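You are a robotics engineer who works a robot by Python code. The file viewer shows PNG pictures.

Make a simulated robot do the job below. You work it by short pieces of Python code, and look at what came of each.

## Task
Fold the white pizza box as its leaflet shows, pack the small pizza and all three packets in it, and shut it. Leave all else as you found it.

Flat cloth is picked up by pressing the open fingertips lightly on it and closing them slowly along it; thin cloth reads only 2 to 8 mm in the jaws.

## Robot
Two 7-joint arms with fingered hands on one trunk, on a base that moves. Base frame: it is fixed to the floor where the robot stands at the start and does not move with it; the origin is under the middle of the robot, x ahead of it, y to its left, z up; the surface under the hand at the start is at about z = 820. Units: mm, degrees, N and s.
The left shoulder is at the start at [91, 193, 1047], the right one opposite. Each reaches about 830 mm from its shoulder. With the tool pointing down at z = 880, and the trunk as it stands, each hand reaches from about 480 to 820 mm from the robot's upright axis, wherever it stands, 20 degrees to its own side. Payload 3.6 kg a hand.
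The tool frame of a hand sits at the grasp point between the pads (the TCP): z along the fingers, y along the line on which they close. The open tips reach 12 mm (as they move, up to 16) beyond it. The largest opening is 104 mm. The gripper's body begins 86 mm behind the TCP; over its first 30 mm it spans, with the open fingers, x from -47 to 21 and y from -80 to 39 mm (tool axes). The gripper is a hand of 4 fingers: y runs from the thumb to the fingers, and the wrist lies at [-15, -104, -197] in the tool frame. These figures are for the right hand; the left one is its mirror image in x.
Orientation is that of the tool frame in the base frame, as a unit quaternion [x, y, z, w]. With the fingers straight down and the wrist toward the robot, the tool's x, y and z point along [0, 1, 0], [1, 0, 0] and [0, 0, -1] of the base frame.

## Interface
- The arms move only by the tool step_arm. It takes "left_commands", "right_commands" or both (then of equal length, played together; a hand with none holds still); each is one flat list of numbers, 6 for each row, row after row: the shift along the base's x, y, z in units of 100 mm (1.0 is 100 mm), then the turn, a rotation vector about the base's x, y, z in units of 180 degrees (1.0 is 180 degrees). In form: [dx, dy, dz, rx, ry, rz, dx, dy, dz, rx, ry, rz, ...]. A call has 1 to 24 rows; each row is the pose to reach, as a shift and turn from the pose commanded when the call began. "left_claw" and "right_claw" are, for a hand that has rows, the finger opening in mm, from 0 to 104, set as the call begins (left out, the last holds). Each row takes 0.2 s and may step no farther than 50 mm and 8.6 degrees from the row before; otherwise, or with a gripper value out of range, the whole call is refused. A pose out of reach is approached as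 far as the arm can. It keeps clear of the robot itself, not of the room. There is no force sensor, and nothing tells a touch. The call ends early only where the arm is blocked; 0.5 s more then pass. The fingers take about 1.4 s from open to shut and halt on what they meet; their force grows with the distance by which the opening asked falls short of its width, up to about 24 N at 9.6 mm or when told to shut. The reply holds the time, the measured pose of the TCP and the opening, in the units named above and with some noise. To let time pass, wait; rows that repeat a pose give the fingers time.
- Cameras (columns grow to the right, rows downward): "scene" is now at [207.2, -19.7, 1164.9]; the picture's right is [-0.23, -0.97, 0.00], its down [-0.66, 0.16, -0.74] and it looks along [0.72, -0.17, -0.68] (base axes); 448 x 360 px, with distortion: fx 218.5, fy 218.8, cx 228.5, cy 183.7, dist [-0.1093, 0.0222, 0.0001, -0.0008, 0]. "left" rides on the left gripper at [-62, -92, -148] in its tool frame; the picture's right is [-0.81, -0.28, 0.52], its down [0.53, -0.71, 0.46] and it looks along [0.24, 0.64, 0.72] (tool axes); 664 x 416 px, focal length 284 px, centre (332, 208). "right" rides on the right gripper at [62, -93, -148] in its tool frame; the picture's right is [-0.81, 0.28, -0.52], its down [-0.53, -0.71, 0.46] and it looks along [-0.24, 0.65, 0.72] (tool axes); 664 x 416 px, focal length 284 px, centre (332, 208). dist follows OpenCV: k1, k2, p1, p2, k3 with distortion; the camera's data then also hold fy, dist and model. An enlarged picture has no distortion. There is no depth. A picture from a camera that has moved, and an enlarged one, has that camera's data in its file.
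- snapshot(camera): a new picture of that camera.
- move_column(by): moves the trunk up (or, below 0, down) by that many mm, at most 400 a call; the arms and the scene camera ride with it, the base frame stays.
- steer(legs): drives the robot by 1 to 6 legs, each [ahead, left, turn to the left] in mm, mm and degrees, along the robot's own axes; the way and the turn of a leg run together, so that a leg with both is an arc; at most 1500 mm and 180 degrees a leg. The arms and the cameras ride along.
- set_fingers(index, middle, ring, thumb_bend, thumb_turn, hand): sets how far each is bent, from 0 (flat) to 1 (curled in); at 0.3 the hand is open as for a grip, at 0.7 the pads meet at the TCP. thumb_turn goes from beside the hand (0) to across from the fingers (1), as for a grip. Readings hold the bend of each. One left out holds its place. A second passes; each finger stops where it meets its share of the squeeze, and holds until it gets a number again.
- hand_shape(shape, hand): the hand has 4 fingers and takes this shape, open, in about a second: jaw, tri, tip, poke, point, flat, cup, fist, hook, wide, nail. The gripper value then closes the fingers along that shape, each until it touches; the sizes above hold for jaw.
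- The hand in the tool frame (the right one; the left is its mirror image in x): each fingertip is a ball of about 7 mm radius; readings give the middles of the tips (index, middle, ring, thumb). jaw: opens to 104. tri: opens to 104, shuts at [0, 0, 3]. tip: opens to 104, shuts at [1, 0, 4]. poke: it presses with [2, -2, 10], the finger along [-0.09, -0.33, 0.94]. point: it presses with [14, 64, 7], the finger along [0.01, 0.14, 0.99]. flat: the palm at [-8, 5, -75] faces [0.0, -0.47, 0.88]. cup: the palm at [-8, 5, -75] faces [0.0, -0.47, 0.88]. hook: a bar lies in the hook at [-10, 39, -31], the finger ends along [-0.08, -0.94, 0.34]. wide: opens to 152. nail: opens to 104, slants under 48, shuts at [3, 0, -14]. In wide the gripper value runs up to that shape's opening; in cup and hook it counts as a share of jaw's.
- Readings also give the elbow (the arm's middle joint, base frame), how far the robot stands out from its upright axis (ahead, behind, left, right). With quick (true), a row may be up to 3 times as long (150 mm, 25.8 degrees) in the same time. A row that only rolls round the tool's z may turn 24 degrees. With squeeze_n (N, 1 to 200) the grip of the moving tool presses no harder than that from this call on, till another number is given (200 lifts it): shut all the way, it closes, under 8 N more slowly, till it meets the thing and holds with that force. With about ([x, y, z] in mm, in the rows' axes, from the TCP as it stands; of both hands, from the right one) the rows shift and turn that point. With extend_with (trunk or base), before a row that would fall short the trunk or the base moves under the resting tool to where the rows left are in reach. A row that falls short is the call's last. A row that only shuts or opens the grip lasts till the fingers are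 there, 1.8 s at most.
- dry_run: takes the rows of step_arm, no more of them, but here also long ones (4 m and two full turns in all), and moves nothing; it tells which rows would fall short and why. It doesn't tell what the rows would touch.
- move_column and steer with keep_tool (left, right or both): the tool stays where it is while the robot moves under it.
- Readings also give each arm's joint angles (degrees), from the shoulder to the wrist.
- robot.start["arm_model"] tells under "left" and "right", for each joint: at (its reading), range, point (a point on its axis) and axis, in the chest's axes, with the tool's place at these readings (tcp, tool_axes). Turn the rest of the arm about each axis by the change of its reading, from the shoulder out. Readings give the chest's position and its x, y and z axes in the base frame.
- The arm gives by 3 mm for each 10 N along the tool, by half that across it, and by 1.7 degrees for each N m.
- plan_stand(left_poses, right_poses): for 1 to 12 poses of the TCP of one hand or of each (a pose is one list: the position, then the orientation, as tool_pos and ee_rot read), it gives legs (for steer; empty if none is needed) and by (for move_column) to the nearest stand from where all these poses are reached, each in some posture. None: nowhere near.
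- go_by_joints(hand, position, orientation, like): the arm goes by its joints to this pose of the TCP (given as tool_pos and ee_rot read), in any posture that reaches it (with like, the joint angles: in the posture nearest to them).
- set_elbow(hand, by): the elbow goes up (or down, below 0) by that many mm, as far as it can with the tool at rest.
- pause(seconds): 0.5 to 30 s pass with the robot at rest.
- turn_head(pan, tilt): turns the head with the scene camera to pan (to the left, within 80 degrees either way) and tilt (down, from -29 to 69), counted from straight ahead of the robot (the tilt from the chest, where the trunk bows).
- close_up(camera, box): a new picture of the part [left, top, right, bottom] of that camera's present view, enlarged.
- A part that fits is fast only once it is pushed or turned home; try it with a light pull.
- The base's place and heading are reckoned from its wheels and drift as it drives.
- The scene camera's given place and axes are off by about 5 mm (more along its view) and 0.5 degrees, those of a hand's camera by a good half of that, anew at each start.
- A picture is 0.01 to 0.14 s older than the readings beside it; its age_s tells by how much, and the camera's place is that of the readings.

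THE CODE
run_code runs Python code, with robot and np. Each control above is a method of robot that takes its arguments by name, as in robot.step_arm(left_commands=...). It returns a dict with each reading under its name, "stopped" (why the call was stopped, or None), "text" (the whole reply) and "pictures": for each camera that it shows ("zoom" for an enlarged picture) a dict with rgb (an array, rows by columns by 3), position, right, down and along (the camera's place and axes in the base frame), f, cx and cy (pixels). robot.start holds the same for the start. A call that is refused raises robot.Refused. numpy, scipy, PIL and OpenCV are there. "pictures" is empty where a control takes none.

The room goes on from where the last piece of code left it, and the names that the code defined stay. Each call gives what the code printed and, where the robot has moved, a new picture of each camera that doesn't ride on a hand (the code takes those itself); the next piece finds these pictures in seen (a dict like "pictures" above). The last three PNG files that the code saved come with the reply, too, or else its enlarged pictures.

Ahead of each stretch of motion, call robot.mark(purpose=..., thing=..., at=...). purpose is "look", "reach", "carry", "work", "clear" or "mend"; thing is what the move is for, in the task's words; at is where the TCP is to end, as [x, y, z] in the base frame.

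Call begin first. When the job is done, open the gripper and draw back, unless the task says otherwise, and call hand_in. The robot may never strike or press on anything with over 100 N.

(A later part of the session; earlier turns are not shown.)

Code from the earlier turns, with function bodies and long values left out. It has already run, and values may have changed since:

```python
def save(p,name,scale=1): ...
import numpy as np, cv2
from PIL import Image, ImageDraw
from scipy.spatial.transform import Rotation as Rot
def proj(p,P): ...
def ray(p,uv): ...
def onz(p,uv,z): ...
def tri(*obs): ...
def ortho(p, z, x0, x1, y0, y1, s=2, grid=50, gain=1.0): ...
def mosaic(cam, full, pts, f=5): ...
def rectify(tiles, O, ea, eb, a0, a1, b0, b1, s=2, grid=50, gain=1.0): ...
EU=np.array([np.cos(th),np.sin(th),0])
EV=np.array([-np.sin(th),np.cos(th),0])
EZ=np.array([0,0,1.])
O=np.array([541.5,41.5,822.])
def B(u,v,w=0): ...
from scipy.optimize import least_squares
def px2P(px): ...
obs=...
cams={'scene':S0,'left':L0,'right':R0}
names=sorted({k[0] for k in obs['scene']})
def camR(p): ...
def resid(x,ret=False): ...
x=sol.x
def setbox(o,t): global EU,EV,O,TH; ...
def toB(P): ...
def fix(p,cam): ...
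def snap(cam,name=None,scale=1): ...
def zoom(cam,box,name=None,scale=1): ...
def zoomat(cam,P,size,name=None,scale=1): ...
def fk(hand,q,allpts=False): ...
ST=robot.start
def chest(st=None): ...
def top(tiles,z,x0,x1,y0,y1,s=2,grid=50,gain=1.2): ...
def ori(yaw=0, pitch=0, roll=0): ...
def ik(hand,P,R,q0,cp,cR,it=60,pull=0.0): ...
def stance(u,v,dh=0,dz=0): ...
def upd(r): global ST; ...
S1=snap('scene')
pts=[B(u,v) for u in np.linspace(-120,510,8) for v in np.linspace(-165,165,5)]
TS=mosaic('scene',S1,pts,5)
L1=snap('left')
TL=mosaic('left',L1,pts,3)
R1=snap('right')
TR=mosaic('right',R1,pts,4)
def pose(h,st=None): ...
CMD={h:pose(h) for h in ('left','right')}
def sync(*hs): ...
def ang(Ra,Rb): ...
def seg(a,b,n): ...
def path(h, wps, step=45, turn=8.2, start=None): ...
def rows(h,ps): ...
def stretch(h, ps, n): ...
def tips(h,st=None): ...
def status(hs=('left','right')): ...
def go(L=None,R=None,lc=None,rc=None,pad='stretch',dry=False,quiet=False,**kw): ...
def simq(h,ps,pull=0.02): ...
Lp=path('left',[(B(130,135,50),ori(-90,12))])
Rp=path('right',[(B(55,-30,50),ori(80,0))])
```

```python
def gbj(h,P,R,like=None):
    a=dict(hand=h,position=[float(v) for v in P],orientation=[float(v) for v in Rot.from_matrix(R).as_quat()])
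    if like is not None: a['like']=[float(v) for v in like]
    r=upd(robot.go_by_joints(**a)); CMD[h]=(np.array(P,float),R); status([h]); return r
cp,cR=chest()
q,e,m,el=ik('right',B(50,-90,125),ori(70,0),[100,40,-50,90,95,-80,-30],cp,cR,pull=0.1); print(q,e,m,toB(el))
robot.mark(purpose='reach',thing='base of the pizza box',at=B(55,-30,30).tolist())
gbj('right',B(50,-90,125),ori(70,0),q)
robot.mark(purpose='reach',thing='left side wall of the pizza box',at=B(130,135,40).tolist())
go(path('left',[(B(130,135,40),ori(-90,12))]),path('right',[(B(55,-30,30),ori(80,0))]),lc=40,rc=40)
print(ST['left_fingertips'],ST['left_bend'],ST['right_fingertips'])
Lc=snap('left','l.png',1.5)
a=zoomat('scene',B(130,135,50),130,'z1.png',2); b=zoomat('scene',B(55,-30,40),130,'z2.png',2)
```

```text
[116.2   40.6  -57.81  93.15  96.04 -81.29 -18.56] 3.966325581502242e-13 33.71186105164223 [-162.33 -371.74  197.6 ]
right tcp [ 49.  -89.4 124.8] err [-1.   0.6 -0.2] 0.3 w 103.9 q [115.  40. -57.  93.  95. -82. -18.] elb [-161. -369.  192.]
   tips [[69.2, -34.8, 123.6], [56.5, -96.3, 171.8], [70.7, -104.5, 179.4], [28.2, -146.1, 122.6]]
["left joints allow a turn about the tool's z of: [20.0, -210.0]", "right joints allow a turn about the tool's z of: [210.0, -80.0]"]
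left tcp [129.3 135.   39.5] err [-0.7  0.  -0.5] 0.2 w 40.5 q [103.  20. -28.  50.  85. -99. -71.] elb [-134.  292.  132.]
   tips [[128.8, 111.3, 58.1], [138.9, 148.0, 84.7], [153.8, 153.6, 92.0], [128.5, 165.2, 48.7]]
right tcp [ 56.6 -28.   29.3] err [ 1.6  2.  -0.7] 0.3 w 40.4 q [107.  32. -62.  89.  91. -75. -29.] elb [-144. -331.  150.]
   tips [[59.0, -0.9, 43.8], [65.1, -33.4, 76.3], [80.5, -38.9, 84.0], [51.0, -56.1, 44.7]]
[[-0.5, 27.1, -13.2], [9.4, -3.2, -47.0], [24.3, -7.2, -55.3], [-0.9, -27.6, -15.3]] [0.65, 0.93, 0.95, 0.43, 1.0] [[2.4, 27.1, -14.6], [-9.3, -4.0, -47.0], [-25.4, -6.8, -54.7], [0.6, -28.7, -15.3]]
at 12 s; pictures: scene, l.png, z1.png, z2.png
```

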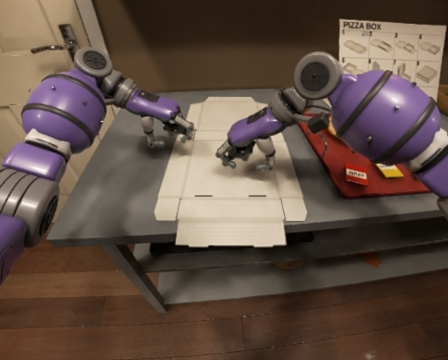

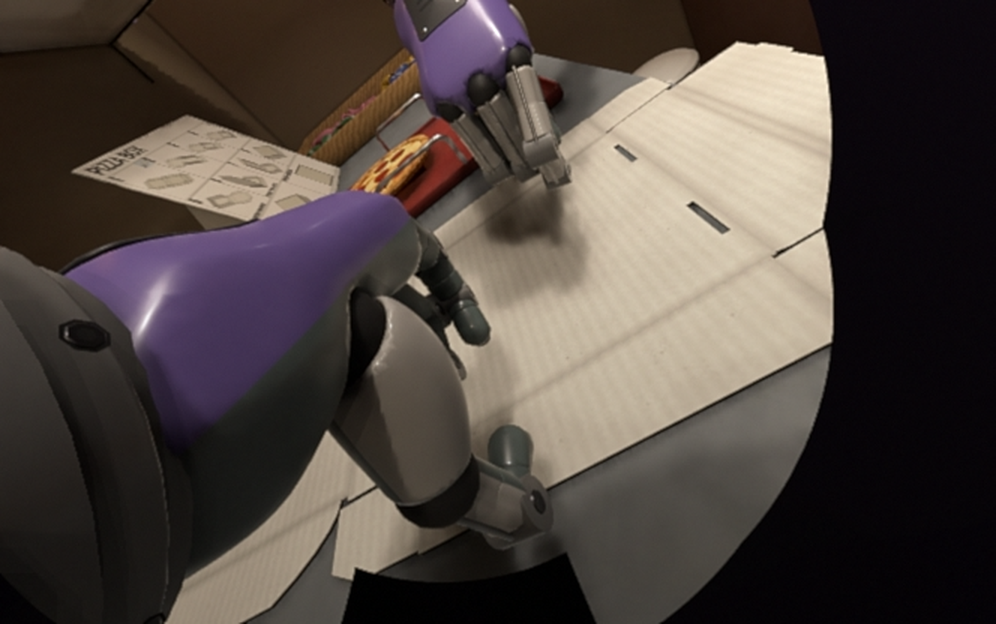

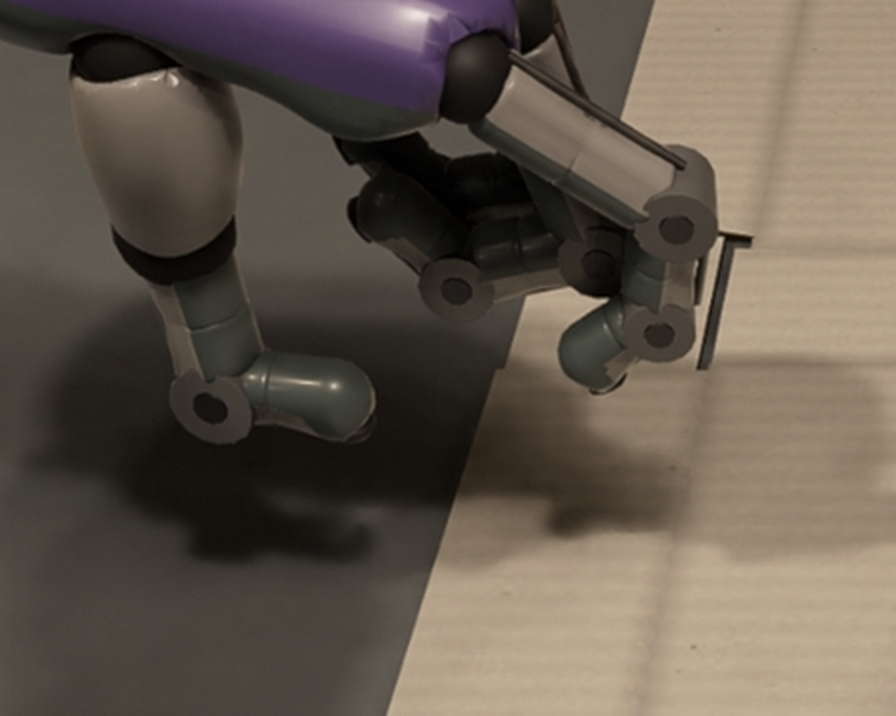

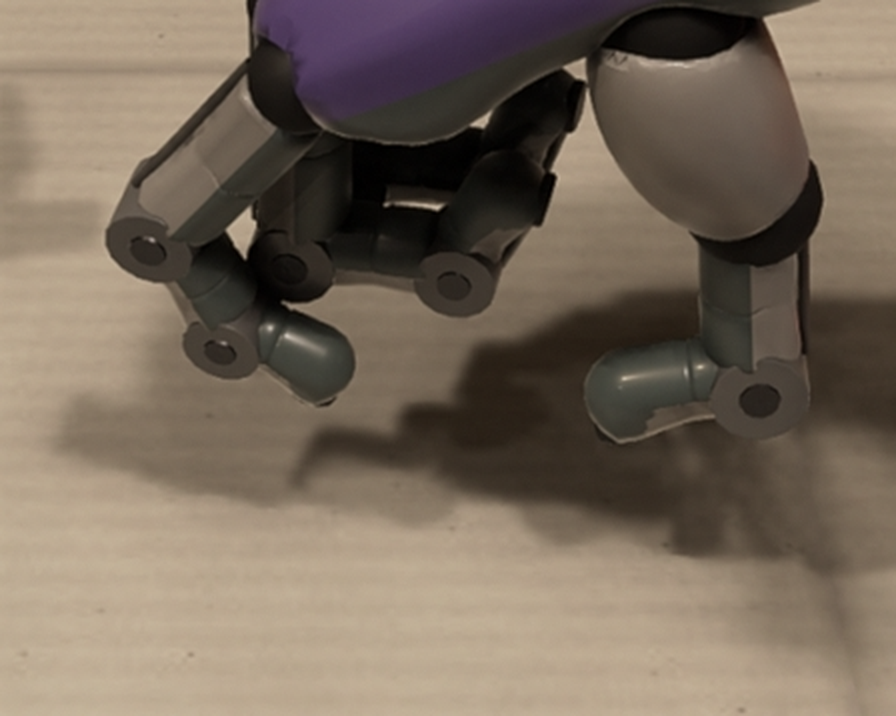

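```python
def toolview(h,tiles,x=0,y0=-70,y1=70,z0=-70,z1=15,s=7,grid=10):
    P,R=pose(h)
    im=rectify(tiles,P+x*R[:,0],-R[:,2],R[:,1],-z1,-z0,y0,y1,s,grid,1.4)
    d=ImageDraw.Draw(im)
    for t in ST[h+'_fingertips']:
        u=(y1-t[1])*s; v=(-z0+t[2])*s; d.ellipse([u-7*s,v-7*s,u+7*s,v+7*s],outline=(255,0,0))
    return im
toolview('left',[a]).save('o1.png'); toolview('right',[b],x=1).save('o2.png')
P,R=pose('right'); c=zoomat('right',P+R@np.array([0,-10,-15]),110,'z3.png',1.4)
```

```text
at 12 s; pictures: o1.png, o2.png, z3.png
```

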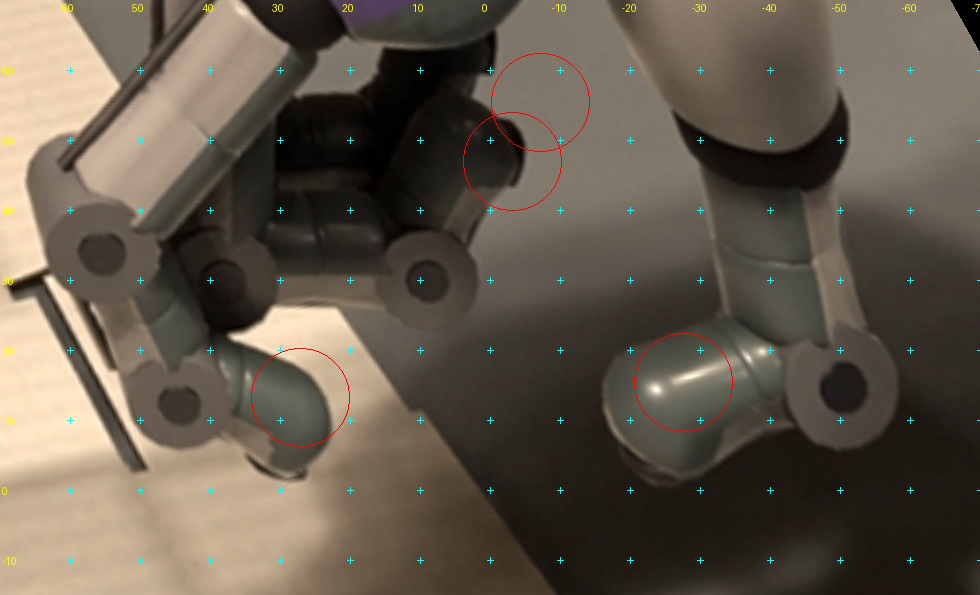

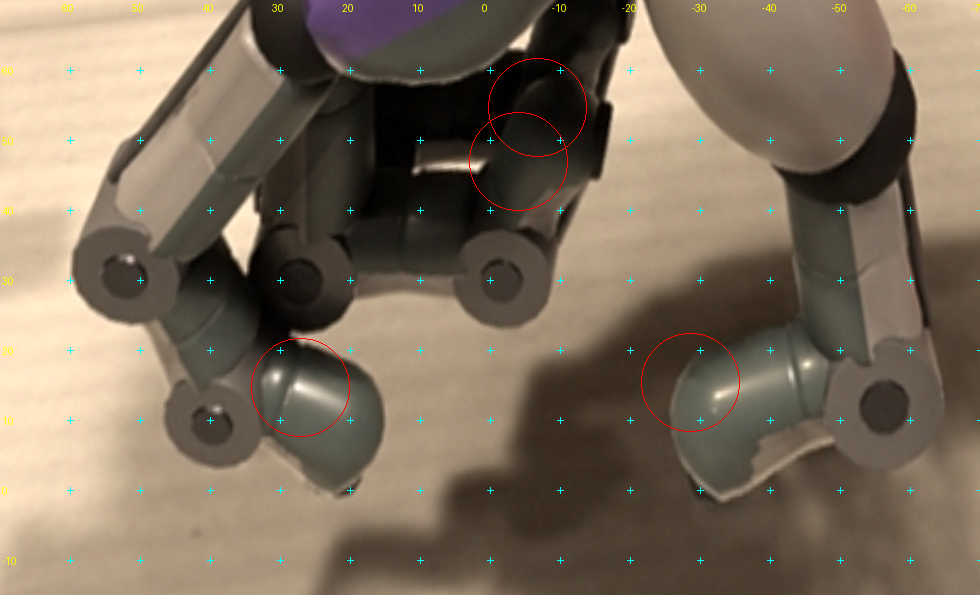

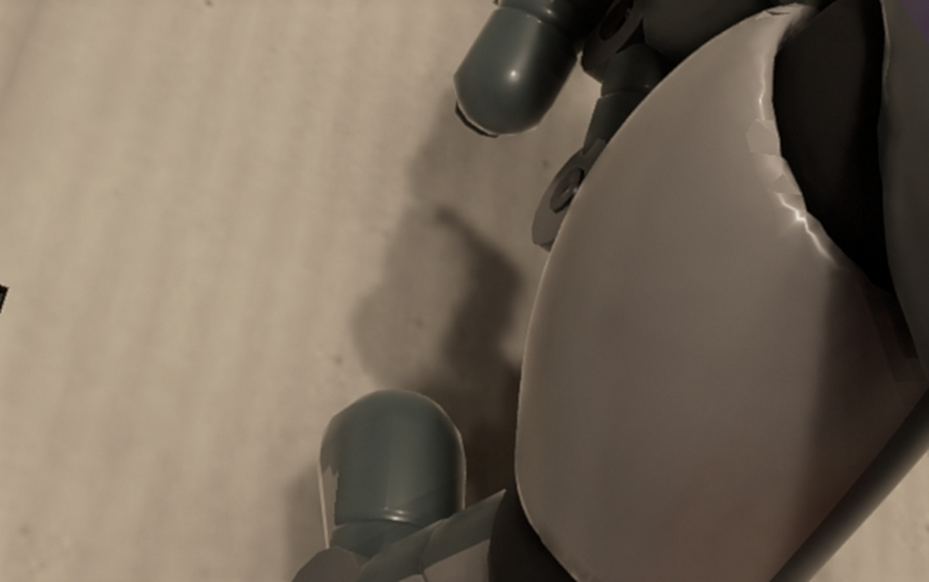

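```python
def at(h,pt,uvw,R,step=None):
    # pose that puts tool point pt at box point uvw
    p=(B(*uvw)-R@np.array(pt,float),R)
    return p if step is None else p+(step,)
THL=np.array([-0.9,-27.6,-15.3]); THR=np.array([0.6,-28.2,-15.3])
RL=ori(-90,4)
robot.mark(purpose='reach',thing='left side wall of the pizza box',at=at('left',THL,(130,165,9),RL)[0].tolist())
go(path('left',[at('left',THL,(130,165,16),RL,18),at('left',THL,(130,165,9),RL,4)]),
   path('right',[(B(55,-30,3),ori(80,0),14),(B(55,-30,-8),ori(80,0),5)]))
print(ST['left_fingertips'],ST['right_fingertips'])
a=zoomat('scene',B(130,150,10),130,'z1.png',2); b=zoomat('scene',B(55,-30,10),130,'z2.png',2)
c=zoomat('left',B(130,150,0),90,'z3.png',1.4)
```

```text
["left joints allow a turn about the tool's z of: [20.0, -140.0]", "right joints allow a turn about the tool's z of: [200.0, -90.0]"]
left tcp [131.  135.5  -5.3] err [ 0.1 -0.9 -1. ] 0.2 w 40.5 q [101.  20. -32.  50.  79. -96. -72.] elb [-132.  287.  121.]
   tips [[130.5, 109.4, 9.8], [140.3, 142.0, 41.4], [155.1, 146.6, 49.4], [130.1, 164.1, 8.0]]
right tcp [ 55.4 -29.7  -6.8] err [0.4 0.3 1.2] 0.1 w 40.7 q [103.  32. -63.  88.  89. -72. -31.] elb [-151. -330.  133.]
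   tips [[57.8, -2.6, 7.8], [63.9, -35.3, 40.2], [79.3, -40.8, 47.9], [49.8, -57.8, 8.5]]
[[-0.5, 27.1, -13.2], [9.4, -3.2, -47.0], [24.3, -7.2, -55.3], [-0.9, -27.6, -15.3]] [[2.4, 27.1, -14.6], [-9.3, -4.0, -47.0], [-25.4, -6.8, -54.7], [0.6, -28.7, -15.3]]
at 13 s; pictures: scene, z1.png, z2.png, z3.png
```

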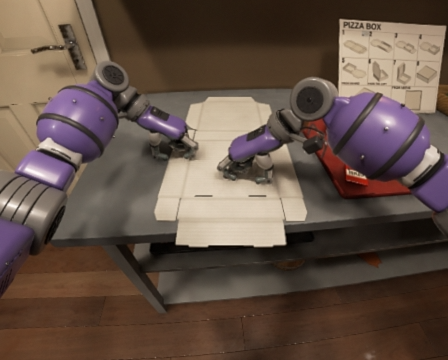

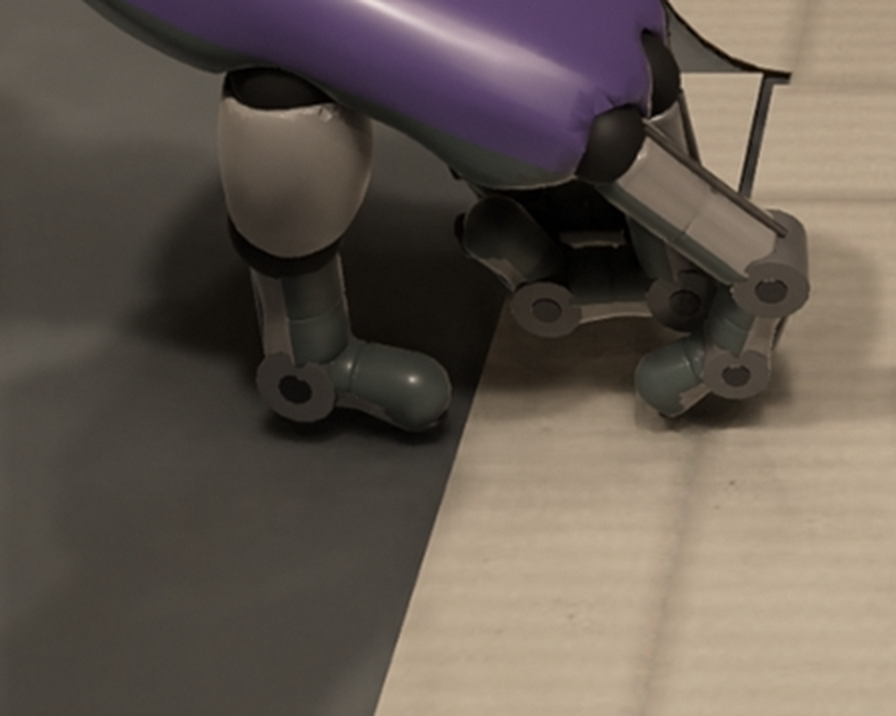

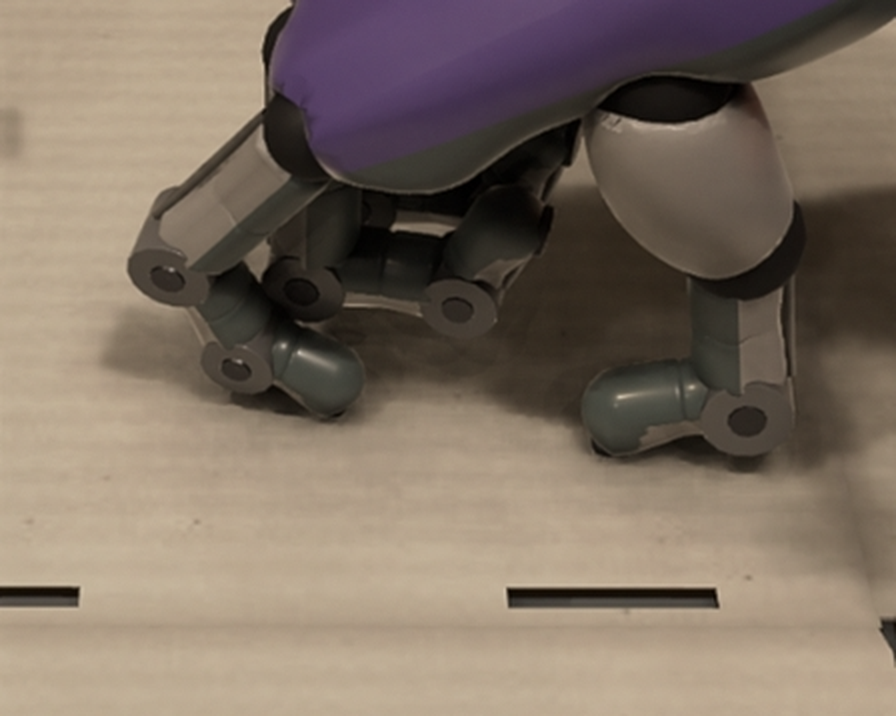

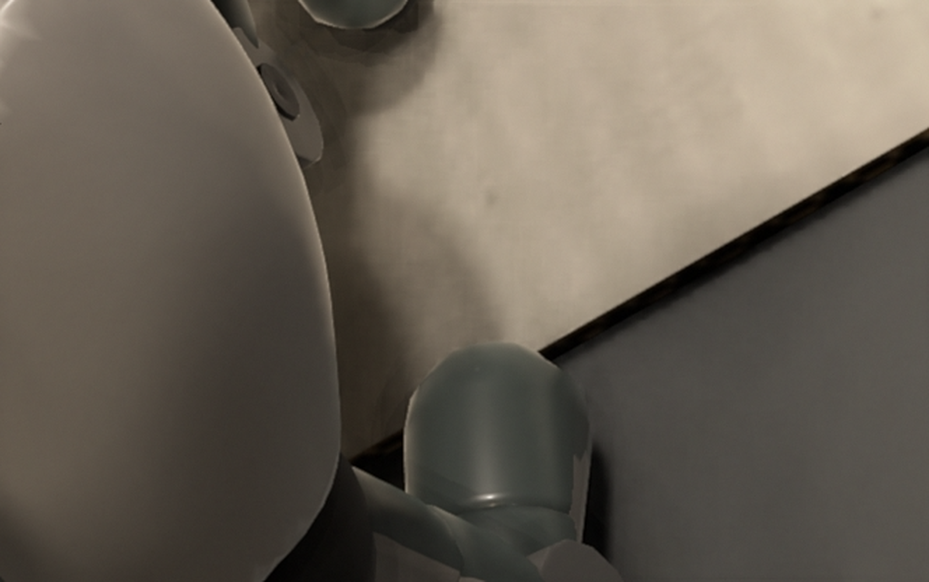

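```python
RL=ori(-90,6)
robot.mark(purpose='work',thing='left side wall of the pizza box',at=at('left',THL,(130,153,16),RL)[0].tolist())
go(path('left',[at('left',THL,(130,163,5),RL,4),at('left',THL,(130,155,5),RL,3)]),path('right',[(B(55,-30,-10),ori(80,0))]),pad='hold')
c=zoomat('left',B(130,150,0),90,'z1.png',1.4)
go(path('left',[at('left',THL,(130,154.5,9),RL,2),at('left',THL,(130,153,17),RL,3)]))
a=zoomat('scene',B(100,130,10),200,'z2.png',2)
c=zoomat('left',B(130,150,0),90,'z3.png',1.4)
```

```text
["left joints allow a turn about the tool's z of: [20.0, -140.0]", "right joints allow a turn about the tool's z of: [200.0, -90.0]"]
left tcp [131.2 128.8  -6.1] err [0.3 2.8 1.2] 0.4 w 41.0 q [101.  19. -32.  50.  80. -96. -72.] elb [-134.  281.  119.]
   tips [[130.8, 103.1, 9.7], [140.9, 136.6, 40.3], [155.8, 141.4, 48.1], [130.1, 158.7, 6.5]]
right tcp [ 55.  -29.5  -8.3] err [0.  0.5 1.7] 0.2 w 40.4 q [103.  32. -63.  89.  89. -71. -31.] elb [-151. -332.  131.]
   tips [[57.9, -3.3, 6.3], [63.4, -35.2, 38.7], [78.8, -40.8, 46.4], [47.8, -55.7, 6.8]]
["left joints allow a turn about the tool's z of: [20.0, -140.0]"]
left tcp [131.1 123.8   5. ] err [ 0.2 -0.2  0.3] 0.4 w 40.4 q [102.  18. -31.  51.  80. -96. -70.] elb [-134.  282.  125.]
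   tips [[130.7, 98.1, 20.8], [140.8, 131.7, 51.4], [155.7, 136.5, 59.2], [129.4, 153.0, 17.8]]
at 16 s; pictures: scene, z1.png, z2.png, z3.png
```

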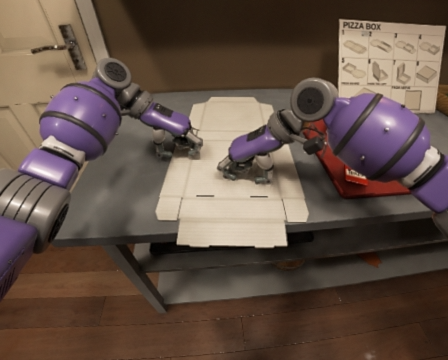

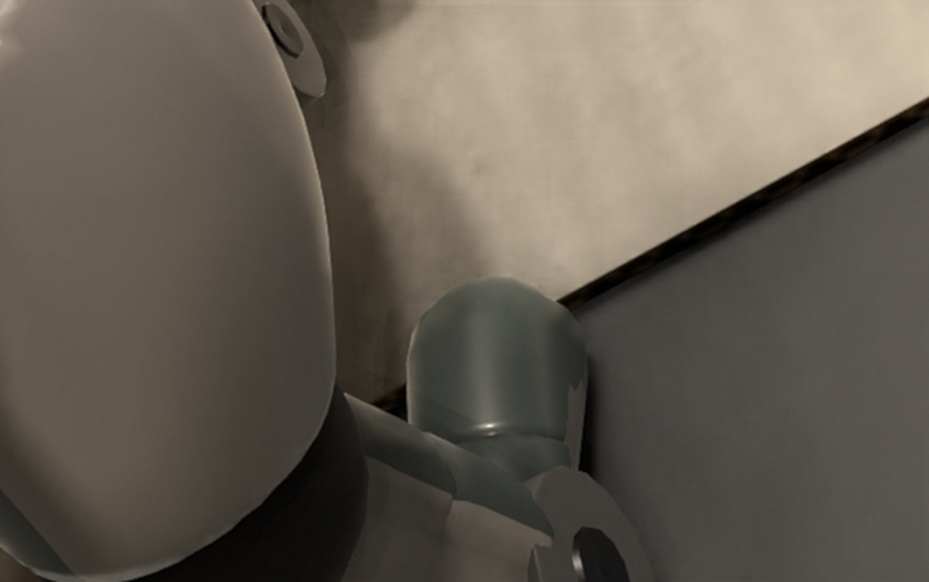

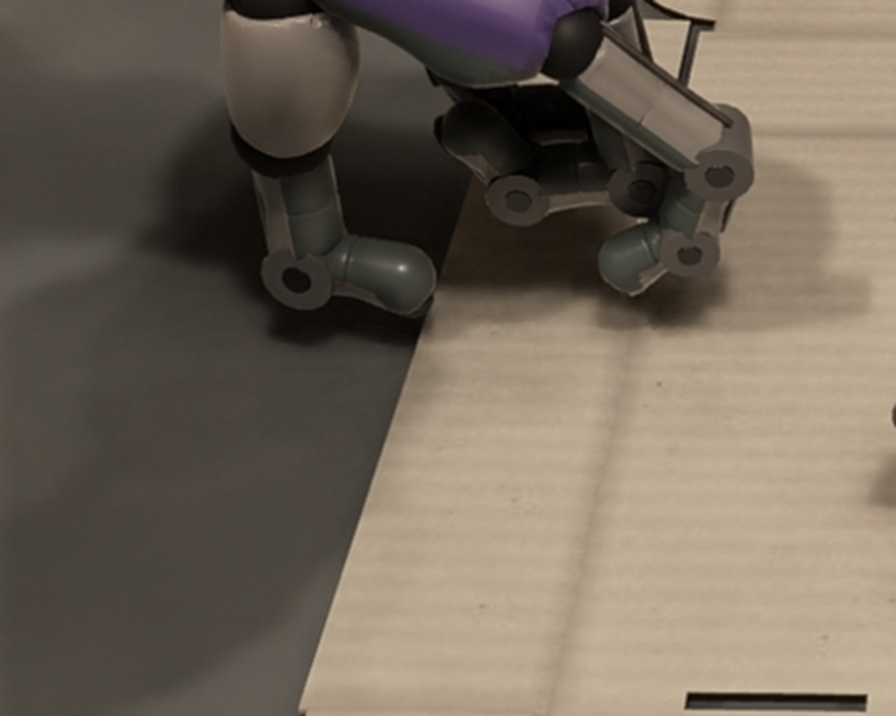

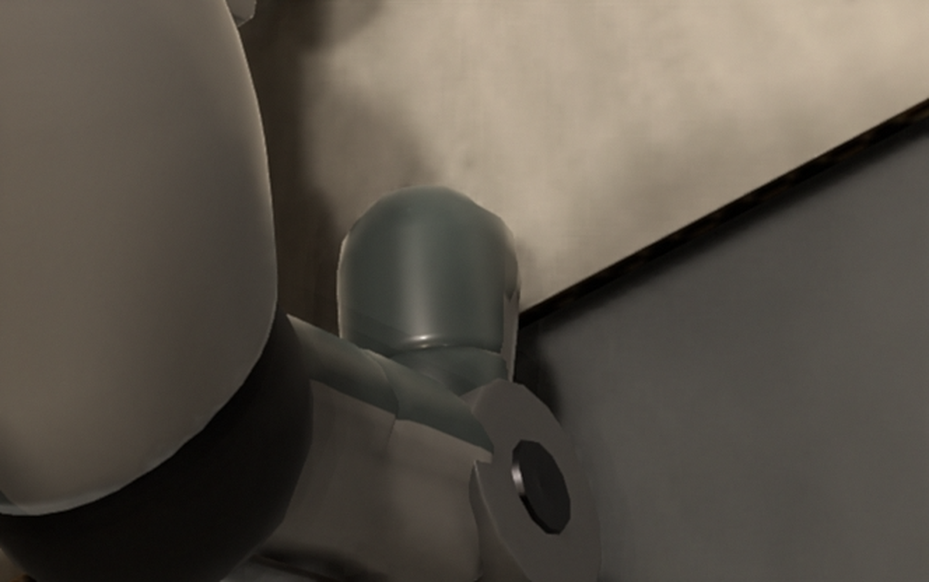

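```python
def boxmap(cam,u0=-130,u1=300,v0=-180,v1=180,s=2,w=0,f=4,gain=1.15,grid=50):
    full=snap(cam); pts=[B(u,v,w) for u in np.linspace(u0,u1,8) for v in np.linspace(v0,v1,6)]
    return rectify(mosaic(cam,full,pts,f),O+w*EZ,EU,EV,u0,u1,v0,v1,s,grid,gain)
boxmap('scene',u1=520).save('oa.png'); boxmap('left',f=3).save('ob.png'); boxmap('right',f=3).save('oc.png')
```

```text
at 16 s; pictures: oa.png, ob.png, oc.png
```

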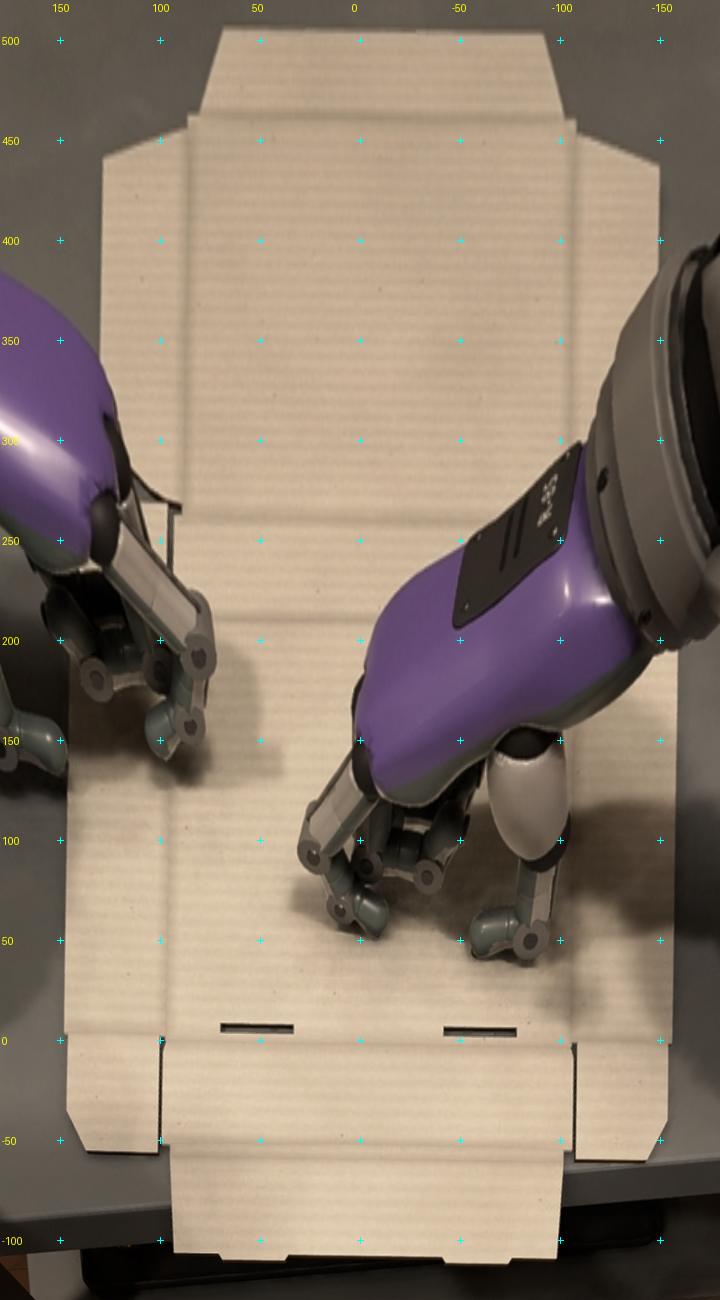

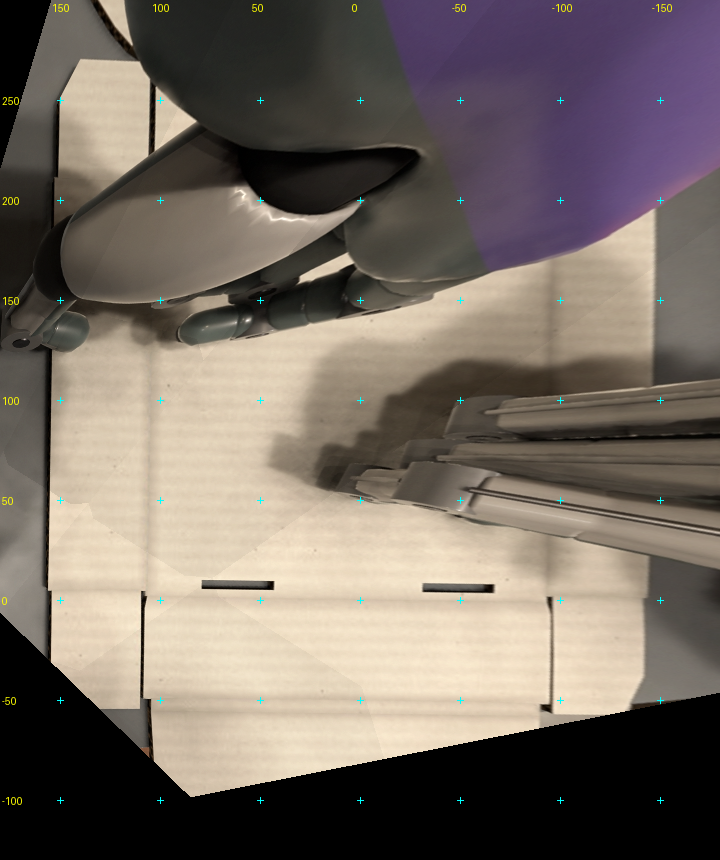

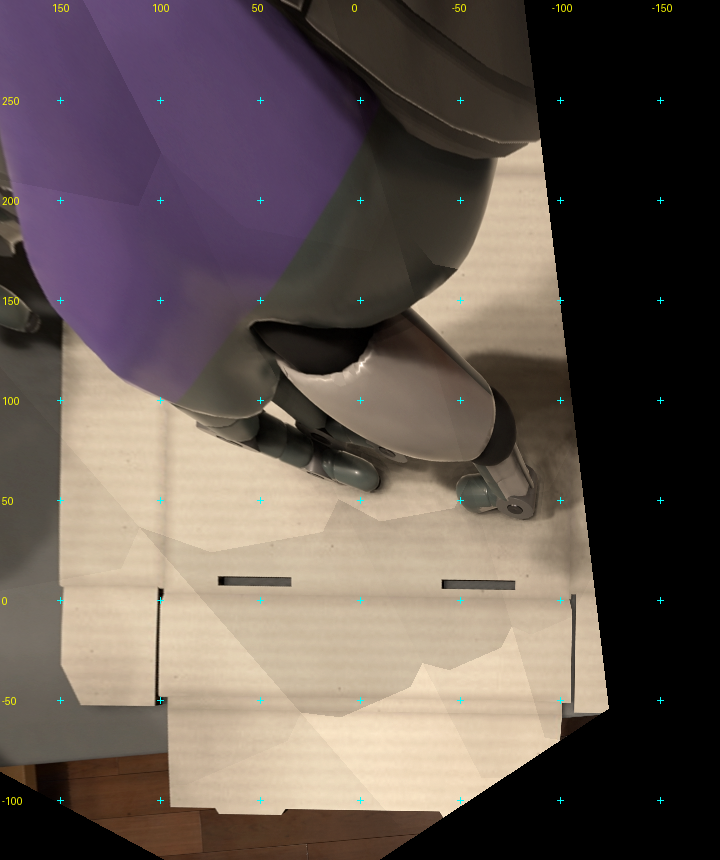

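```python
def tipW(h,i,st=None):
    st=st or ST; P,R=pose(h,st); return P+R@np.array(st[h+'_fingertips'][i])
def crop(p,X,half=20,n=300,r=7):
    # view along the ray to X, half mm each way
    d=X-p['position']; d/=np.linalg.norm(d); e1=np.cross(p['down'],d); e1/=np.linalg.norm(e1); e2=np.cross(d,e1)
    s=n/(2*half); im=rectify([p],X,-e2,-e1,-half,half,-half,half,s,0,1.7); dr=ImageDraw.Draw(im); c=n/2
    dr.ellipse([c-r*s,c-r*s,c+r*s,c+r*s],outline=(255,0,0)); dr.line([c-4,c,c+4,c],fill=(255,0,0)); dr.line([c,c-4,c,c+4],fill=(255,0,0))
    return im,(X,e1,e2,s,p)
items=[('scene','left',3),('scene','left',0),('scene','right',0),('scene','right',3),('left','left',3),('left','left',0),('right','right',0),('right','right',3)]
sheet=Image.new('RGB',(1200,600)); CR=[]
for k,(cam,h,i) in enumerate(items):
    X=tipW(h,i); p=zoomat(cam,X,60); im,info=crop(p,X); CR.append(info); sheet.paste(im,((k%4)*300,(k//4)*300))
sheet.save('o1.png')
S2,L2,R2=snap('scene'),snap('left'),snap('right'); O2,TH2=O.copy(),TH
```

```text
at 16 s; pictures: o1.png
```

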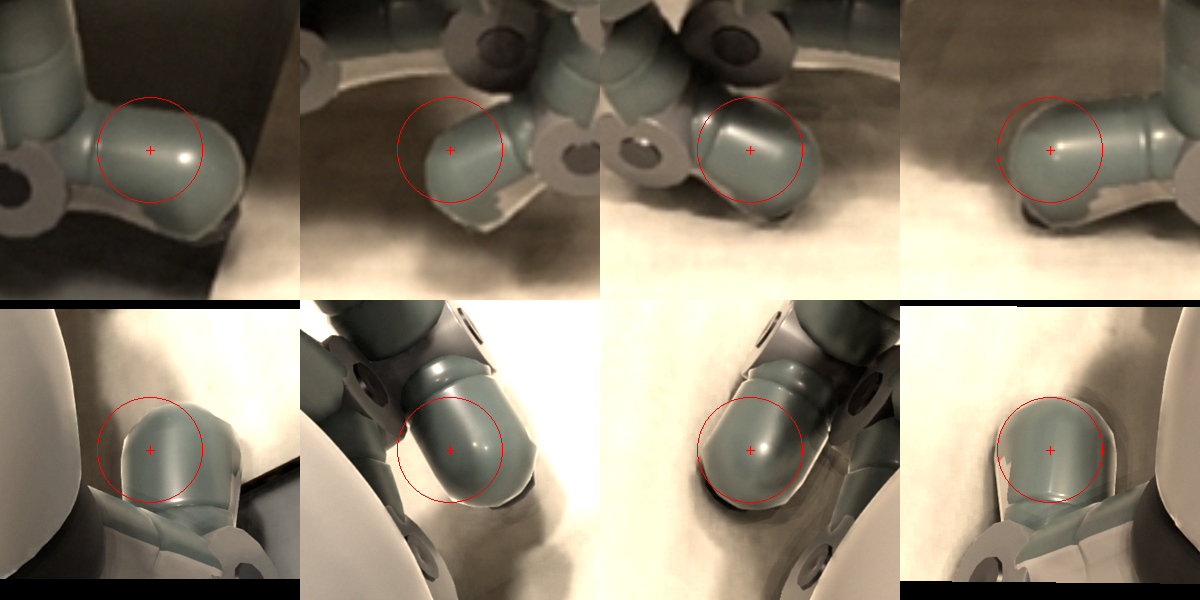

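```python
def camray(p,X): return camR(p).T@(X-p['position'])/np.linalg.norm(X-p['position'])
def frame(o,t): t=np.radians(t); return np.array(o),np.array([np.cos(t),np.sin(t),0]),np.array([-np.sin(t),np.cos(t),0])
def mk(p,fr,u1,d):
    return [((k[:-1],1 if k[-1]=='L' else -1),camray(p,fr[0]+(u1-px[1]/2)*fr[1]+(180-px[0]/2)*fr[2])) for k,px in d.items()]
sets=[]
for c in cams: sets.append((c,cams[c],0,[(k,camray(cams[c],px2P(px))) for k,px in obs[c].items()]))
f1=frame(x[:3],np.degrees(x[3])); f2=frame(O2,TH2)
sets.append(('scene',S1['raw'],1,mk(S1,f1,520,dict(swfL=(62,1042),swfR=(669,1045.5),swbL=(65,628.5),swbR=(671.5,632),feL=(156,1158.5),feR=(574,1161),beL=(160,510),beR=(577.5,512),c1R=(649,513),c2R=(668.5,552),soL=(218,1029),siL=(291,1029.5),siR=(441,1030.5),soR=(514,1031),lcL=(177,120),lcR=(565,122.5),lfR=(649.5,167),ffL=(212,33),ffR=(531.5,36),knL=(91,414),knR=(648,417),iwL=(173,1258.5),iwR=(555.5,1261)))))
sets.append(('left',L1['raw'],1,mk(L1,f1,520,dict(swbL=(59,622),swbR=(669.5,628),beL=(155,503),beR=(575.5,507),c1R=(647,508),c2R=(667,547),soL=(213,1027),siL=(286,1027.5),siR=(437,1029),lcL=(172.5,107),lcR=(564,111),lfL=(87.5,152),lfR=(648.5,158),ffL=(207.5,20.5),ffR=(531,24.5),knR=(647,412)))))
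sets.append(('right',R1['raw'],1,mk(R1,f1,520,dict(swfR=(666,1047),swbR=(669,633),beR=(574.5,513.5),c1R=(646,514),c2R=(665.5,553),feR=(570.5,1163),soR=(510.5,1032),lcR=(563.5,121),lfR=(647,167),ffR=(530,35),knR=(646,419)))))
sets.append(('scene',S2['raw'],2,mk(S2,f2,520,dict(swfL=(64,1033),swfR=(672,1043),feL=(158,1151),feR=(576,1159),soL=(220.5,1023.5),siL=(293.5,1024.5),siR=(444,1026.5),soR=(516.5,1027.5),lcL=(188,114),lcR=(576,119),lfL=(103,158),lfR=(659.5,166),ffL=(223.5,26),ffR=(542.5,32),iwL=(174.5,1252),iwR=(556.5,1258),beL=(168,502)))))
sets.append(('left',L2['raw'],2,mk(L2,f2,300,dict(swfL=(48.5,590),swbL=(54.5,177),c1L=(80,59),c2L=(59,98),soL=(202,580.5),siL=(274,581.5),siR=(423,583.5),soR=(494.5,584.5),feL=(141,708.5),feR=(553,713.5),swfR=(647,598)))))
sets.append(('right',R2['raw'],2,mk(R2,f2,300,dict(swfL=(59.5,585.5),feL=(156,705.5),soL=(218.5,576.5),siL=(291.5,577.5),siR=(442,579.5),soR=(515.5,580.5),iwL=(170.5,806.5)))))
cen=[(186,170),(174,175),(168,166),(165,160),(181,161),(180,154),(152,157),(155,156)]
balls=[(it[0],p['raw'],X,camray(p,X+e1*(c[0]-150)/s+e2*(c[1]-150)/s)) for it,(X,e1,e2,s,p),c in zip(items,CR,cen)]
CI={'scene':0,'left':1,'right':2}; nF=len(names)
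def adj(p,e): Rc=camR(p); return p['position']+Rc@e[:3],Rc@Rot.from_rotvec(np.radians(e[3:])).as_matrix()
def res2(y):
    cal=y[:18].reshape(3,6); z=y[18]; bp=y[19:28].reshape(3,3); F=dict(zip(names,y[28:28+2*nF].reshape(-1,2))); nz=y[28+2*nF:].reshape(-1,6); r=[]
    for (c,p,ep,ob),n in zip(sets,nz):
        pos,Rc=adj(p,cal[CI[c]]+n); o,eu,ev=frame([bp[ep,0],bp[ep,1],z],bp[ep,2])
        for (nm,s),d in ob:
            d=Rc@d; X=pos+d*(z-pos[2])/d[2]; r+=list((X-(o+F[nm][0]*eu+s*F[nm][1]*ev))[:2]/0.5)
        r+=list(n[:3]/0.8)+list(n[3:]/0.12)
    for c,p,X,d in balls:
        pos,Rc=adj(p,cal[CI[c]]); d=Rc@d; w=X-pos; r+=list((w-d*(w@d))/(1.0 if c=='scene' else 0.6))
    for c in CI:
        k=1 if c=='scene' else 0.55; e=cal[CI[c]]; r+=list(e[:3]/(np.array([3,3,5])*k))+list(e[3:]/(0.35*k))
    r.append((F['swf'][0]-1.5)/0.01); r.append((z-821.5)/3)
    return np.array(r)
y0=np.r_[x[4:22],822,[x[0],x[1],-22.1],[O2[0],O2[1],TH2],[O2[0],O2[1],TH2],x[22:],np.zeros(6*len(sets))]
s2=least_squares(res2,y0); y=s2.x
print(y[:18].reshape(3,6),y[18],y[19:28].reshape(3,3),np.sqrt(np.mean(s2.fun**2)),np.abs(s2.fun).max()); print(y[28+2*nF:].reshape(-1,6))
print({n:v.round(1).tolist() for n,v in zip(names,y[28:28+2*nF].reshape(-1,2))})
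print(np.sqrt(np.diag(np.linalg.inv(s2.jac.T@s2.jac)))[:28])
```

```text
[[-3.92 -1.89  1.38  0.37  0.31  0.26]
 [-2.38  0.96  5.84  0.16  0.01  0.07]
 [ 0.92 -2.47 -4.12  0.19 -0.1   0.04]] 821.9527467666294 [[548.58  42.51 -22.14]
 [545.64  40.29 -22.55]
 [543.67  36.13 -23.33]] 0.5157029701385968 2.122419776735305
[[ 0.1   0.26 -0.06 -0.04  0.01 -0.02]
 [-0.47 -0.19 -0.25  0.04 -0.    0.03]
 [ 0.81 -0.56 -0.76  0.09  0.05  0.02]
 [-0.71  0.24  0.18 -0.03 -0.02  0.03]
 [ 0.98  0.49  0.08 -0.09  0.12  0.  ]
 [ 0.65 -0.61 -0.    0.1   0.05  0.02]
 [ 0.08 -0.05  0.37 -0.03  0.02 -0.01]
 [ 0.47 -0.21  0.61  0.12 -0.02 -0.02]
 [-0.09 -0.25  0.61 -0.06 -0.07 -0.04]]
{'be': [270.0, 105.2], 'c1': [269.9, 141.2], 'c2': [250.1, 151.2], 'fe': [-57.7, 105.2], 'ff': [511.5, 80.8], 'iw': [-108.1, 96.5], 'kn': [318.1, 140.6], 'lc': [467.8, 98.1], 'lf': [444.9, 140.5], 'si': [7.8, 37.8], 'so': [7.8, 74.6], 'swb': [209.9, 153.0], 'swf': [1.5, 153.1]}
[0.8  0.64 1.12 0.07 0.08 0.09 0.44 0.43 0.84 0.08 0.09 0.09 0.51 0.49 0.91 0.09 0.11 0.1  0.8  0.76 0.72 0.11 0.72 0.67 0.11 0.66 0.62 0.12]
at 16 s; pictures: none, as the robot has not moved
```

```python
CAL={c:y[6*i:6*i+6].copy() for c,i in CI.items()}
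FEAT=dict(zip(names,y[28:28+2*nF].reshape(-1,2)))
bp=y[19:28].reshape(3,3)
setbox([bp[1,0],bp[1,1],y[18]],bp[1,2])
bb=fix(b['raw'],'scene')
for uv in ((507,588),(718,589),(80,587)): print(toB(onz(bb,np.array(uv)/2,O[2])))
setbox([bp[2,0],bp[2,1],y[18]],bp[2,2])
status()
print(ST['right_fingertips'],ST['right_bend'])
P,R=pose('right')
t1=zoomat('scene',tipW('right',3),60); t2=zoomat('scene',tipW('right',0),60); t3=zoomat('scene',tipW('left',3),60)
save(t1,'z1.png',2); save(t3,'z2.png',2)
zoomat('right',tipW('left',3),60,'z3.png',1.4)
```

```text
[  8.65 -38.77   0.  ]
[  8.51 -76.12   0.  ]
[ 8.68 36.88  0.  ]
left tcp [126.4 127.1   5.9] err [ 0.2 -0.2  0.3] 0.4 w 40.4 q [102.  18. -31.  51.  80. -96. -70.] elb [-141.  281.  126.]
   tips [[126.4, 101.5, 21.8], [135.9, 135.2, 52.3], [150.8, 140.2, 60.1], [124.3, 156.3, 18.8]]
right tcp [ 52.2 -29.1  -6.8] err [-0.5 -1.3  2.3] 0.4 w 40.7 q [103.  32. -63.  89.  89. -71. -31.] elb [-148. -333.  132.]
   tips [[55.4, -2.5, 7.5], [60.5, -34.8, 40.3], [76.0, -40.1, 48.0], [47.0, -56.9, 7.7]]
[[1.0, 26.9, -14.1], [-9.3, -4.0, -47.0], [-25.4, -6.8, -54.7], [0.7, -28.2, -14.6]] [0.65, 0.93, 0.95, 0.44, 1.0]
at 16 s; pictures: z1.png, z2.png, z3.png
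```

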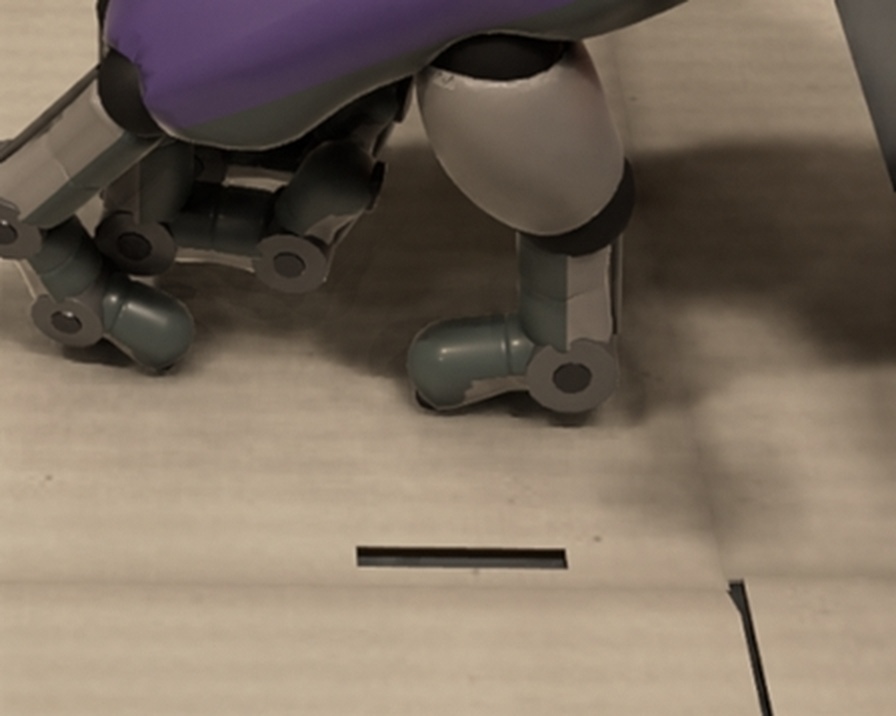

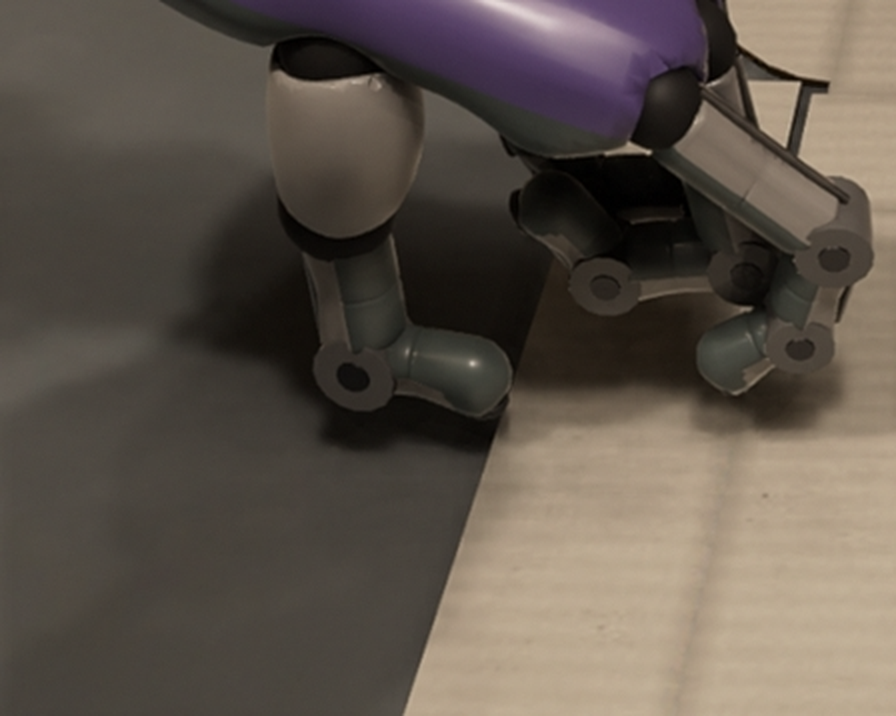

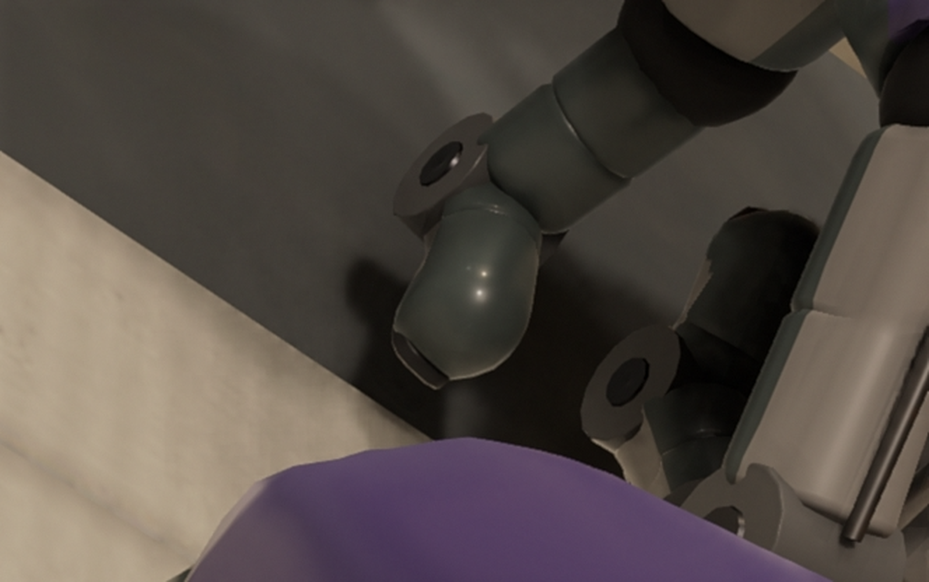

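```python
RL=ori(-90,-8)
robot.mark(purpose='mend',thing='left side wall of the pizza box',at=at('left',THL,(125,165,3.5),RL)[0].tolist())
upd(robot.set_fingers(index=0.93,hand='left')); print(ST['left_fingertips'])
Rh=(CMD['right'][0]-1.5*EZ,CMD['right'][1])
go(path('left',[at('left',THL,(125,166,13),RL,8),at('left',THL,(125,165.5,3.5),RL,4)]),[Rh],pad='hold')
print(ST['left_fingertips'])
zoomat('scene',tipW('left',3),60,'z2.png',2)
zoomat('right',tipW('left',3),60,'z3.png',1.4)
```

```text
[[-5.2, -2.0, -30.2], [9.4, -3.2, -47.0], [24.3, -7.2, -55.3], [-1.8, -27.8, -15.7]]
["left joints allow a turn about the tool's z of: [20.0, -170.0]", "right joints allow a turn about the tool's z of: [200.0, -90.0]"]
left tcp [125.6 140.3 -11.8] err [-0.3  0.   3.7] 0.4 w 18.4 q [103.  18. -38.  52.  72. -98. -68.] elb [-136.  273.  130.]
   tips [[120.0, 147.7, 34.4], [135.0, 136.7, 35.2], [149.9, 139.5, 44.0], [125.0, 165.7, 7.0]]
right tcp [ 52.4 -28.5  -6.7] err [-0.3 -0.7  3.9] 0.5 w 40.2 q [103.  32. -63.  89.  89. -71. -31.] elb [-148. -333.  132.]
   tips [[55.3, -2.4, 7.0], [60.7, -34.3, 40.4], [76.1, -39.6, 48.1], [47.1, -56.3, 7.7]]
[[-5.5, -14.0, -44.6], [9.4, -3.2, -47.0], [24.3, -7.2, -55.3], [-0.5, -27.8, -14.9]]
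at 19 s; pictures: scene, z2.png, z3.png
```

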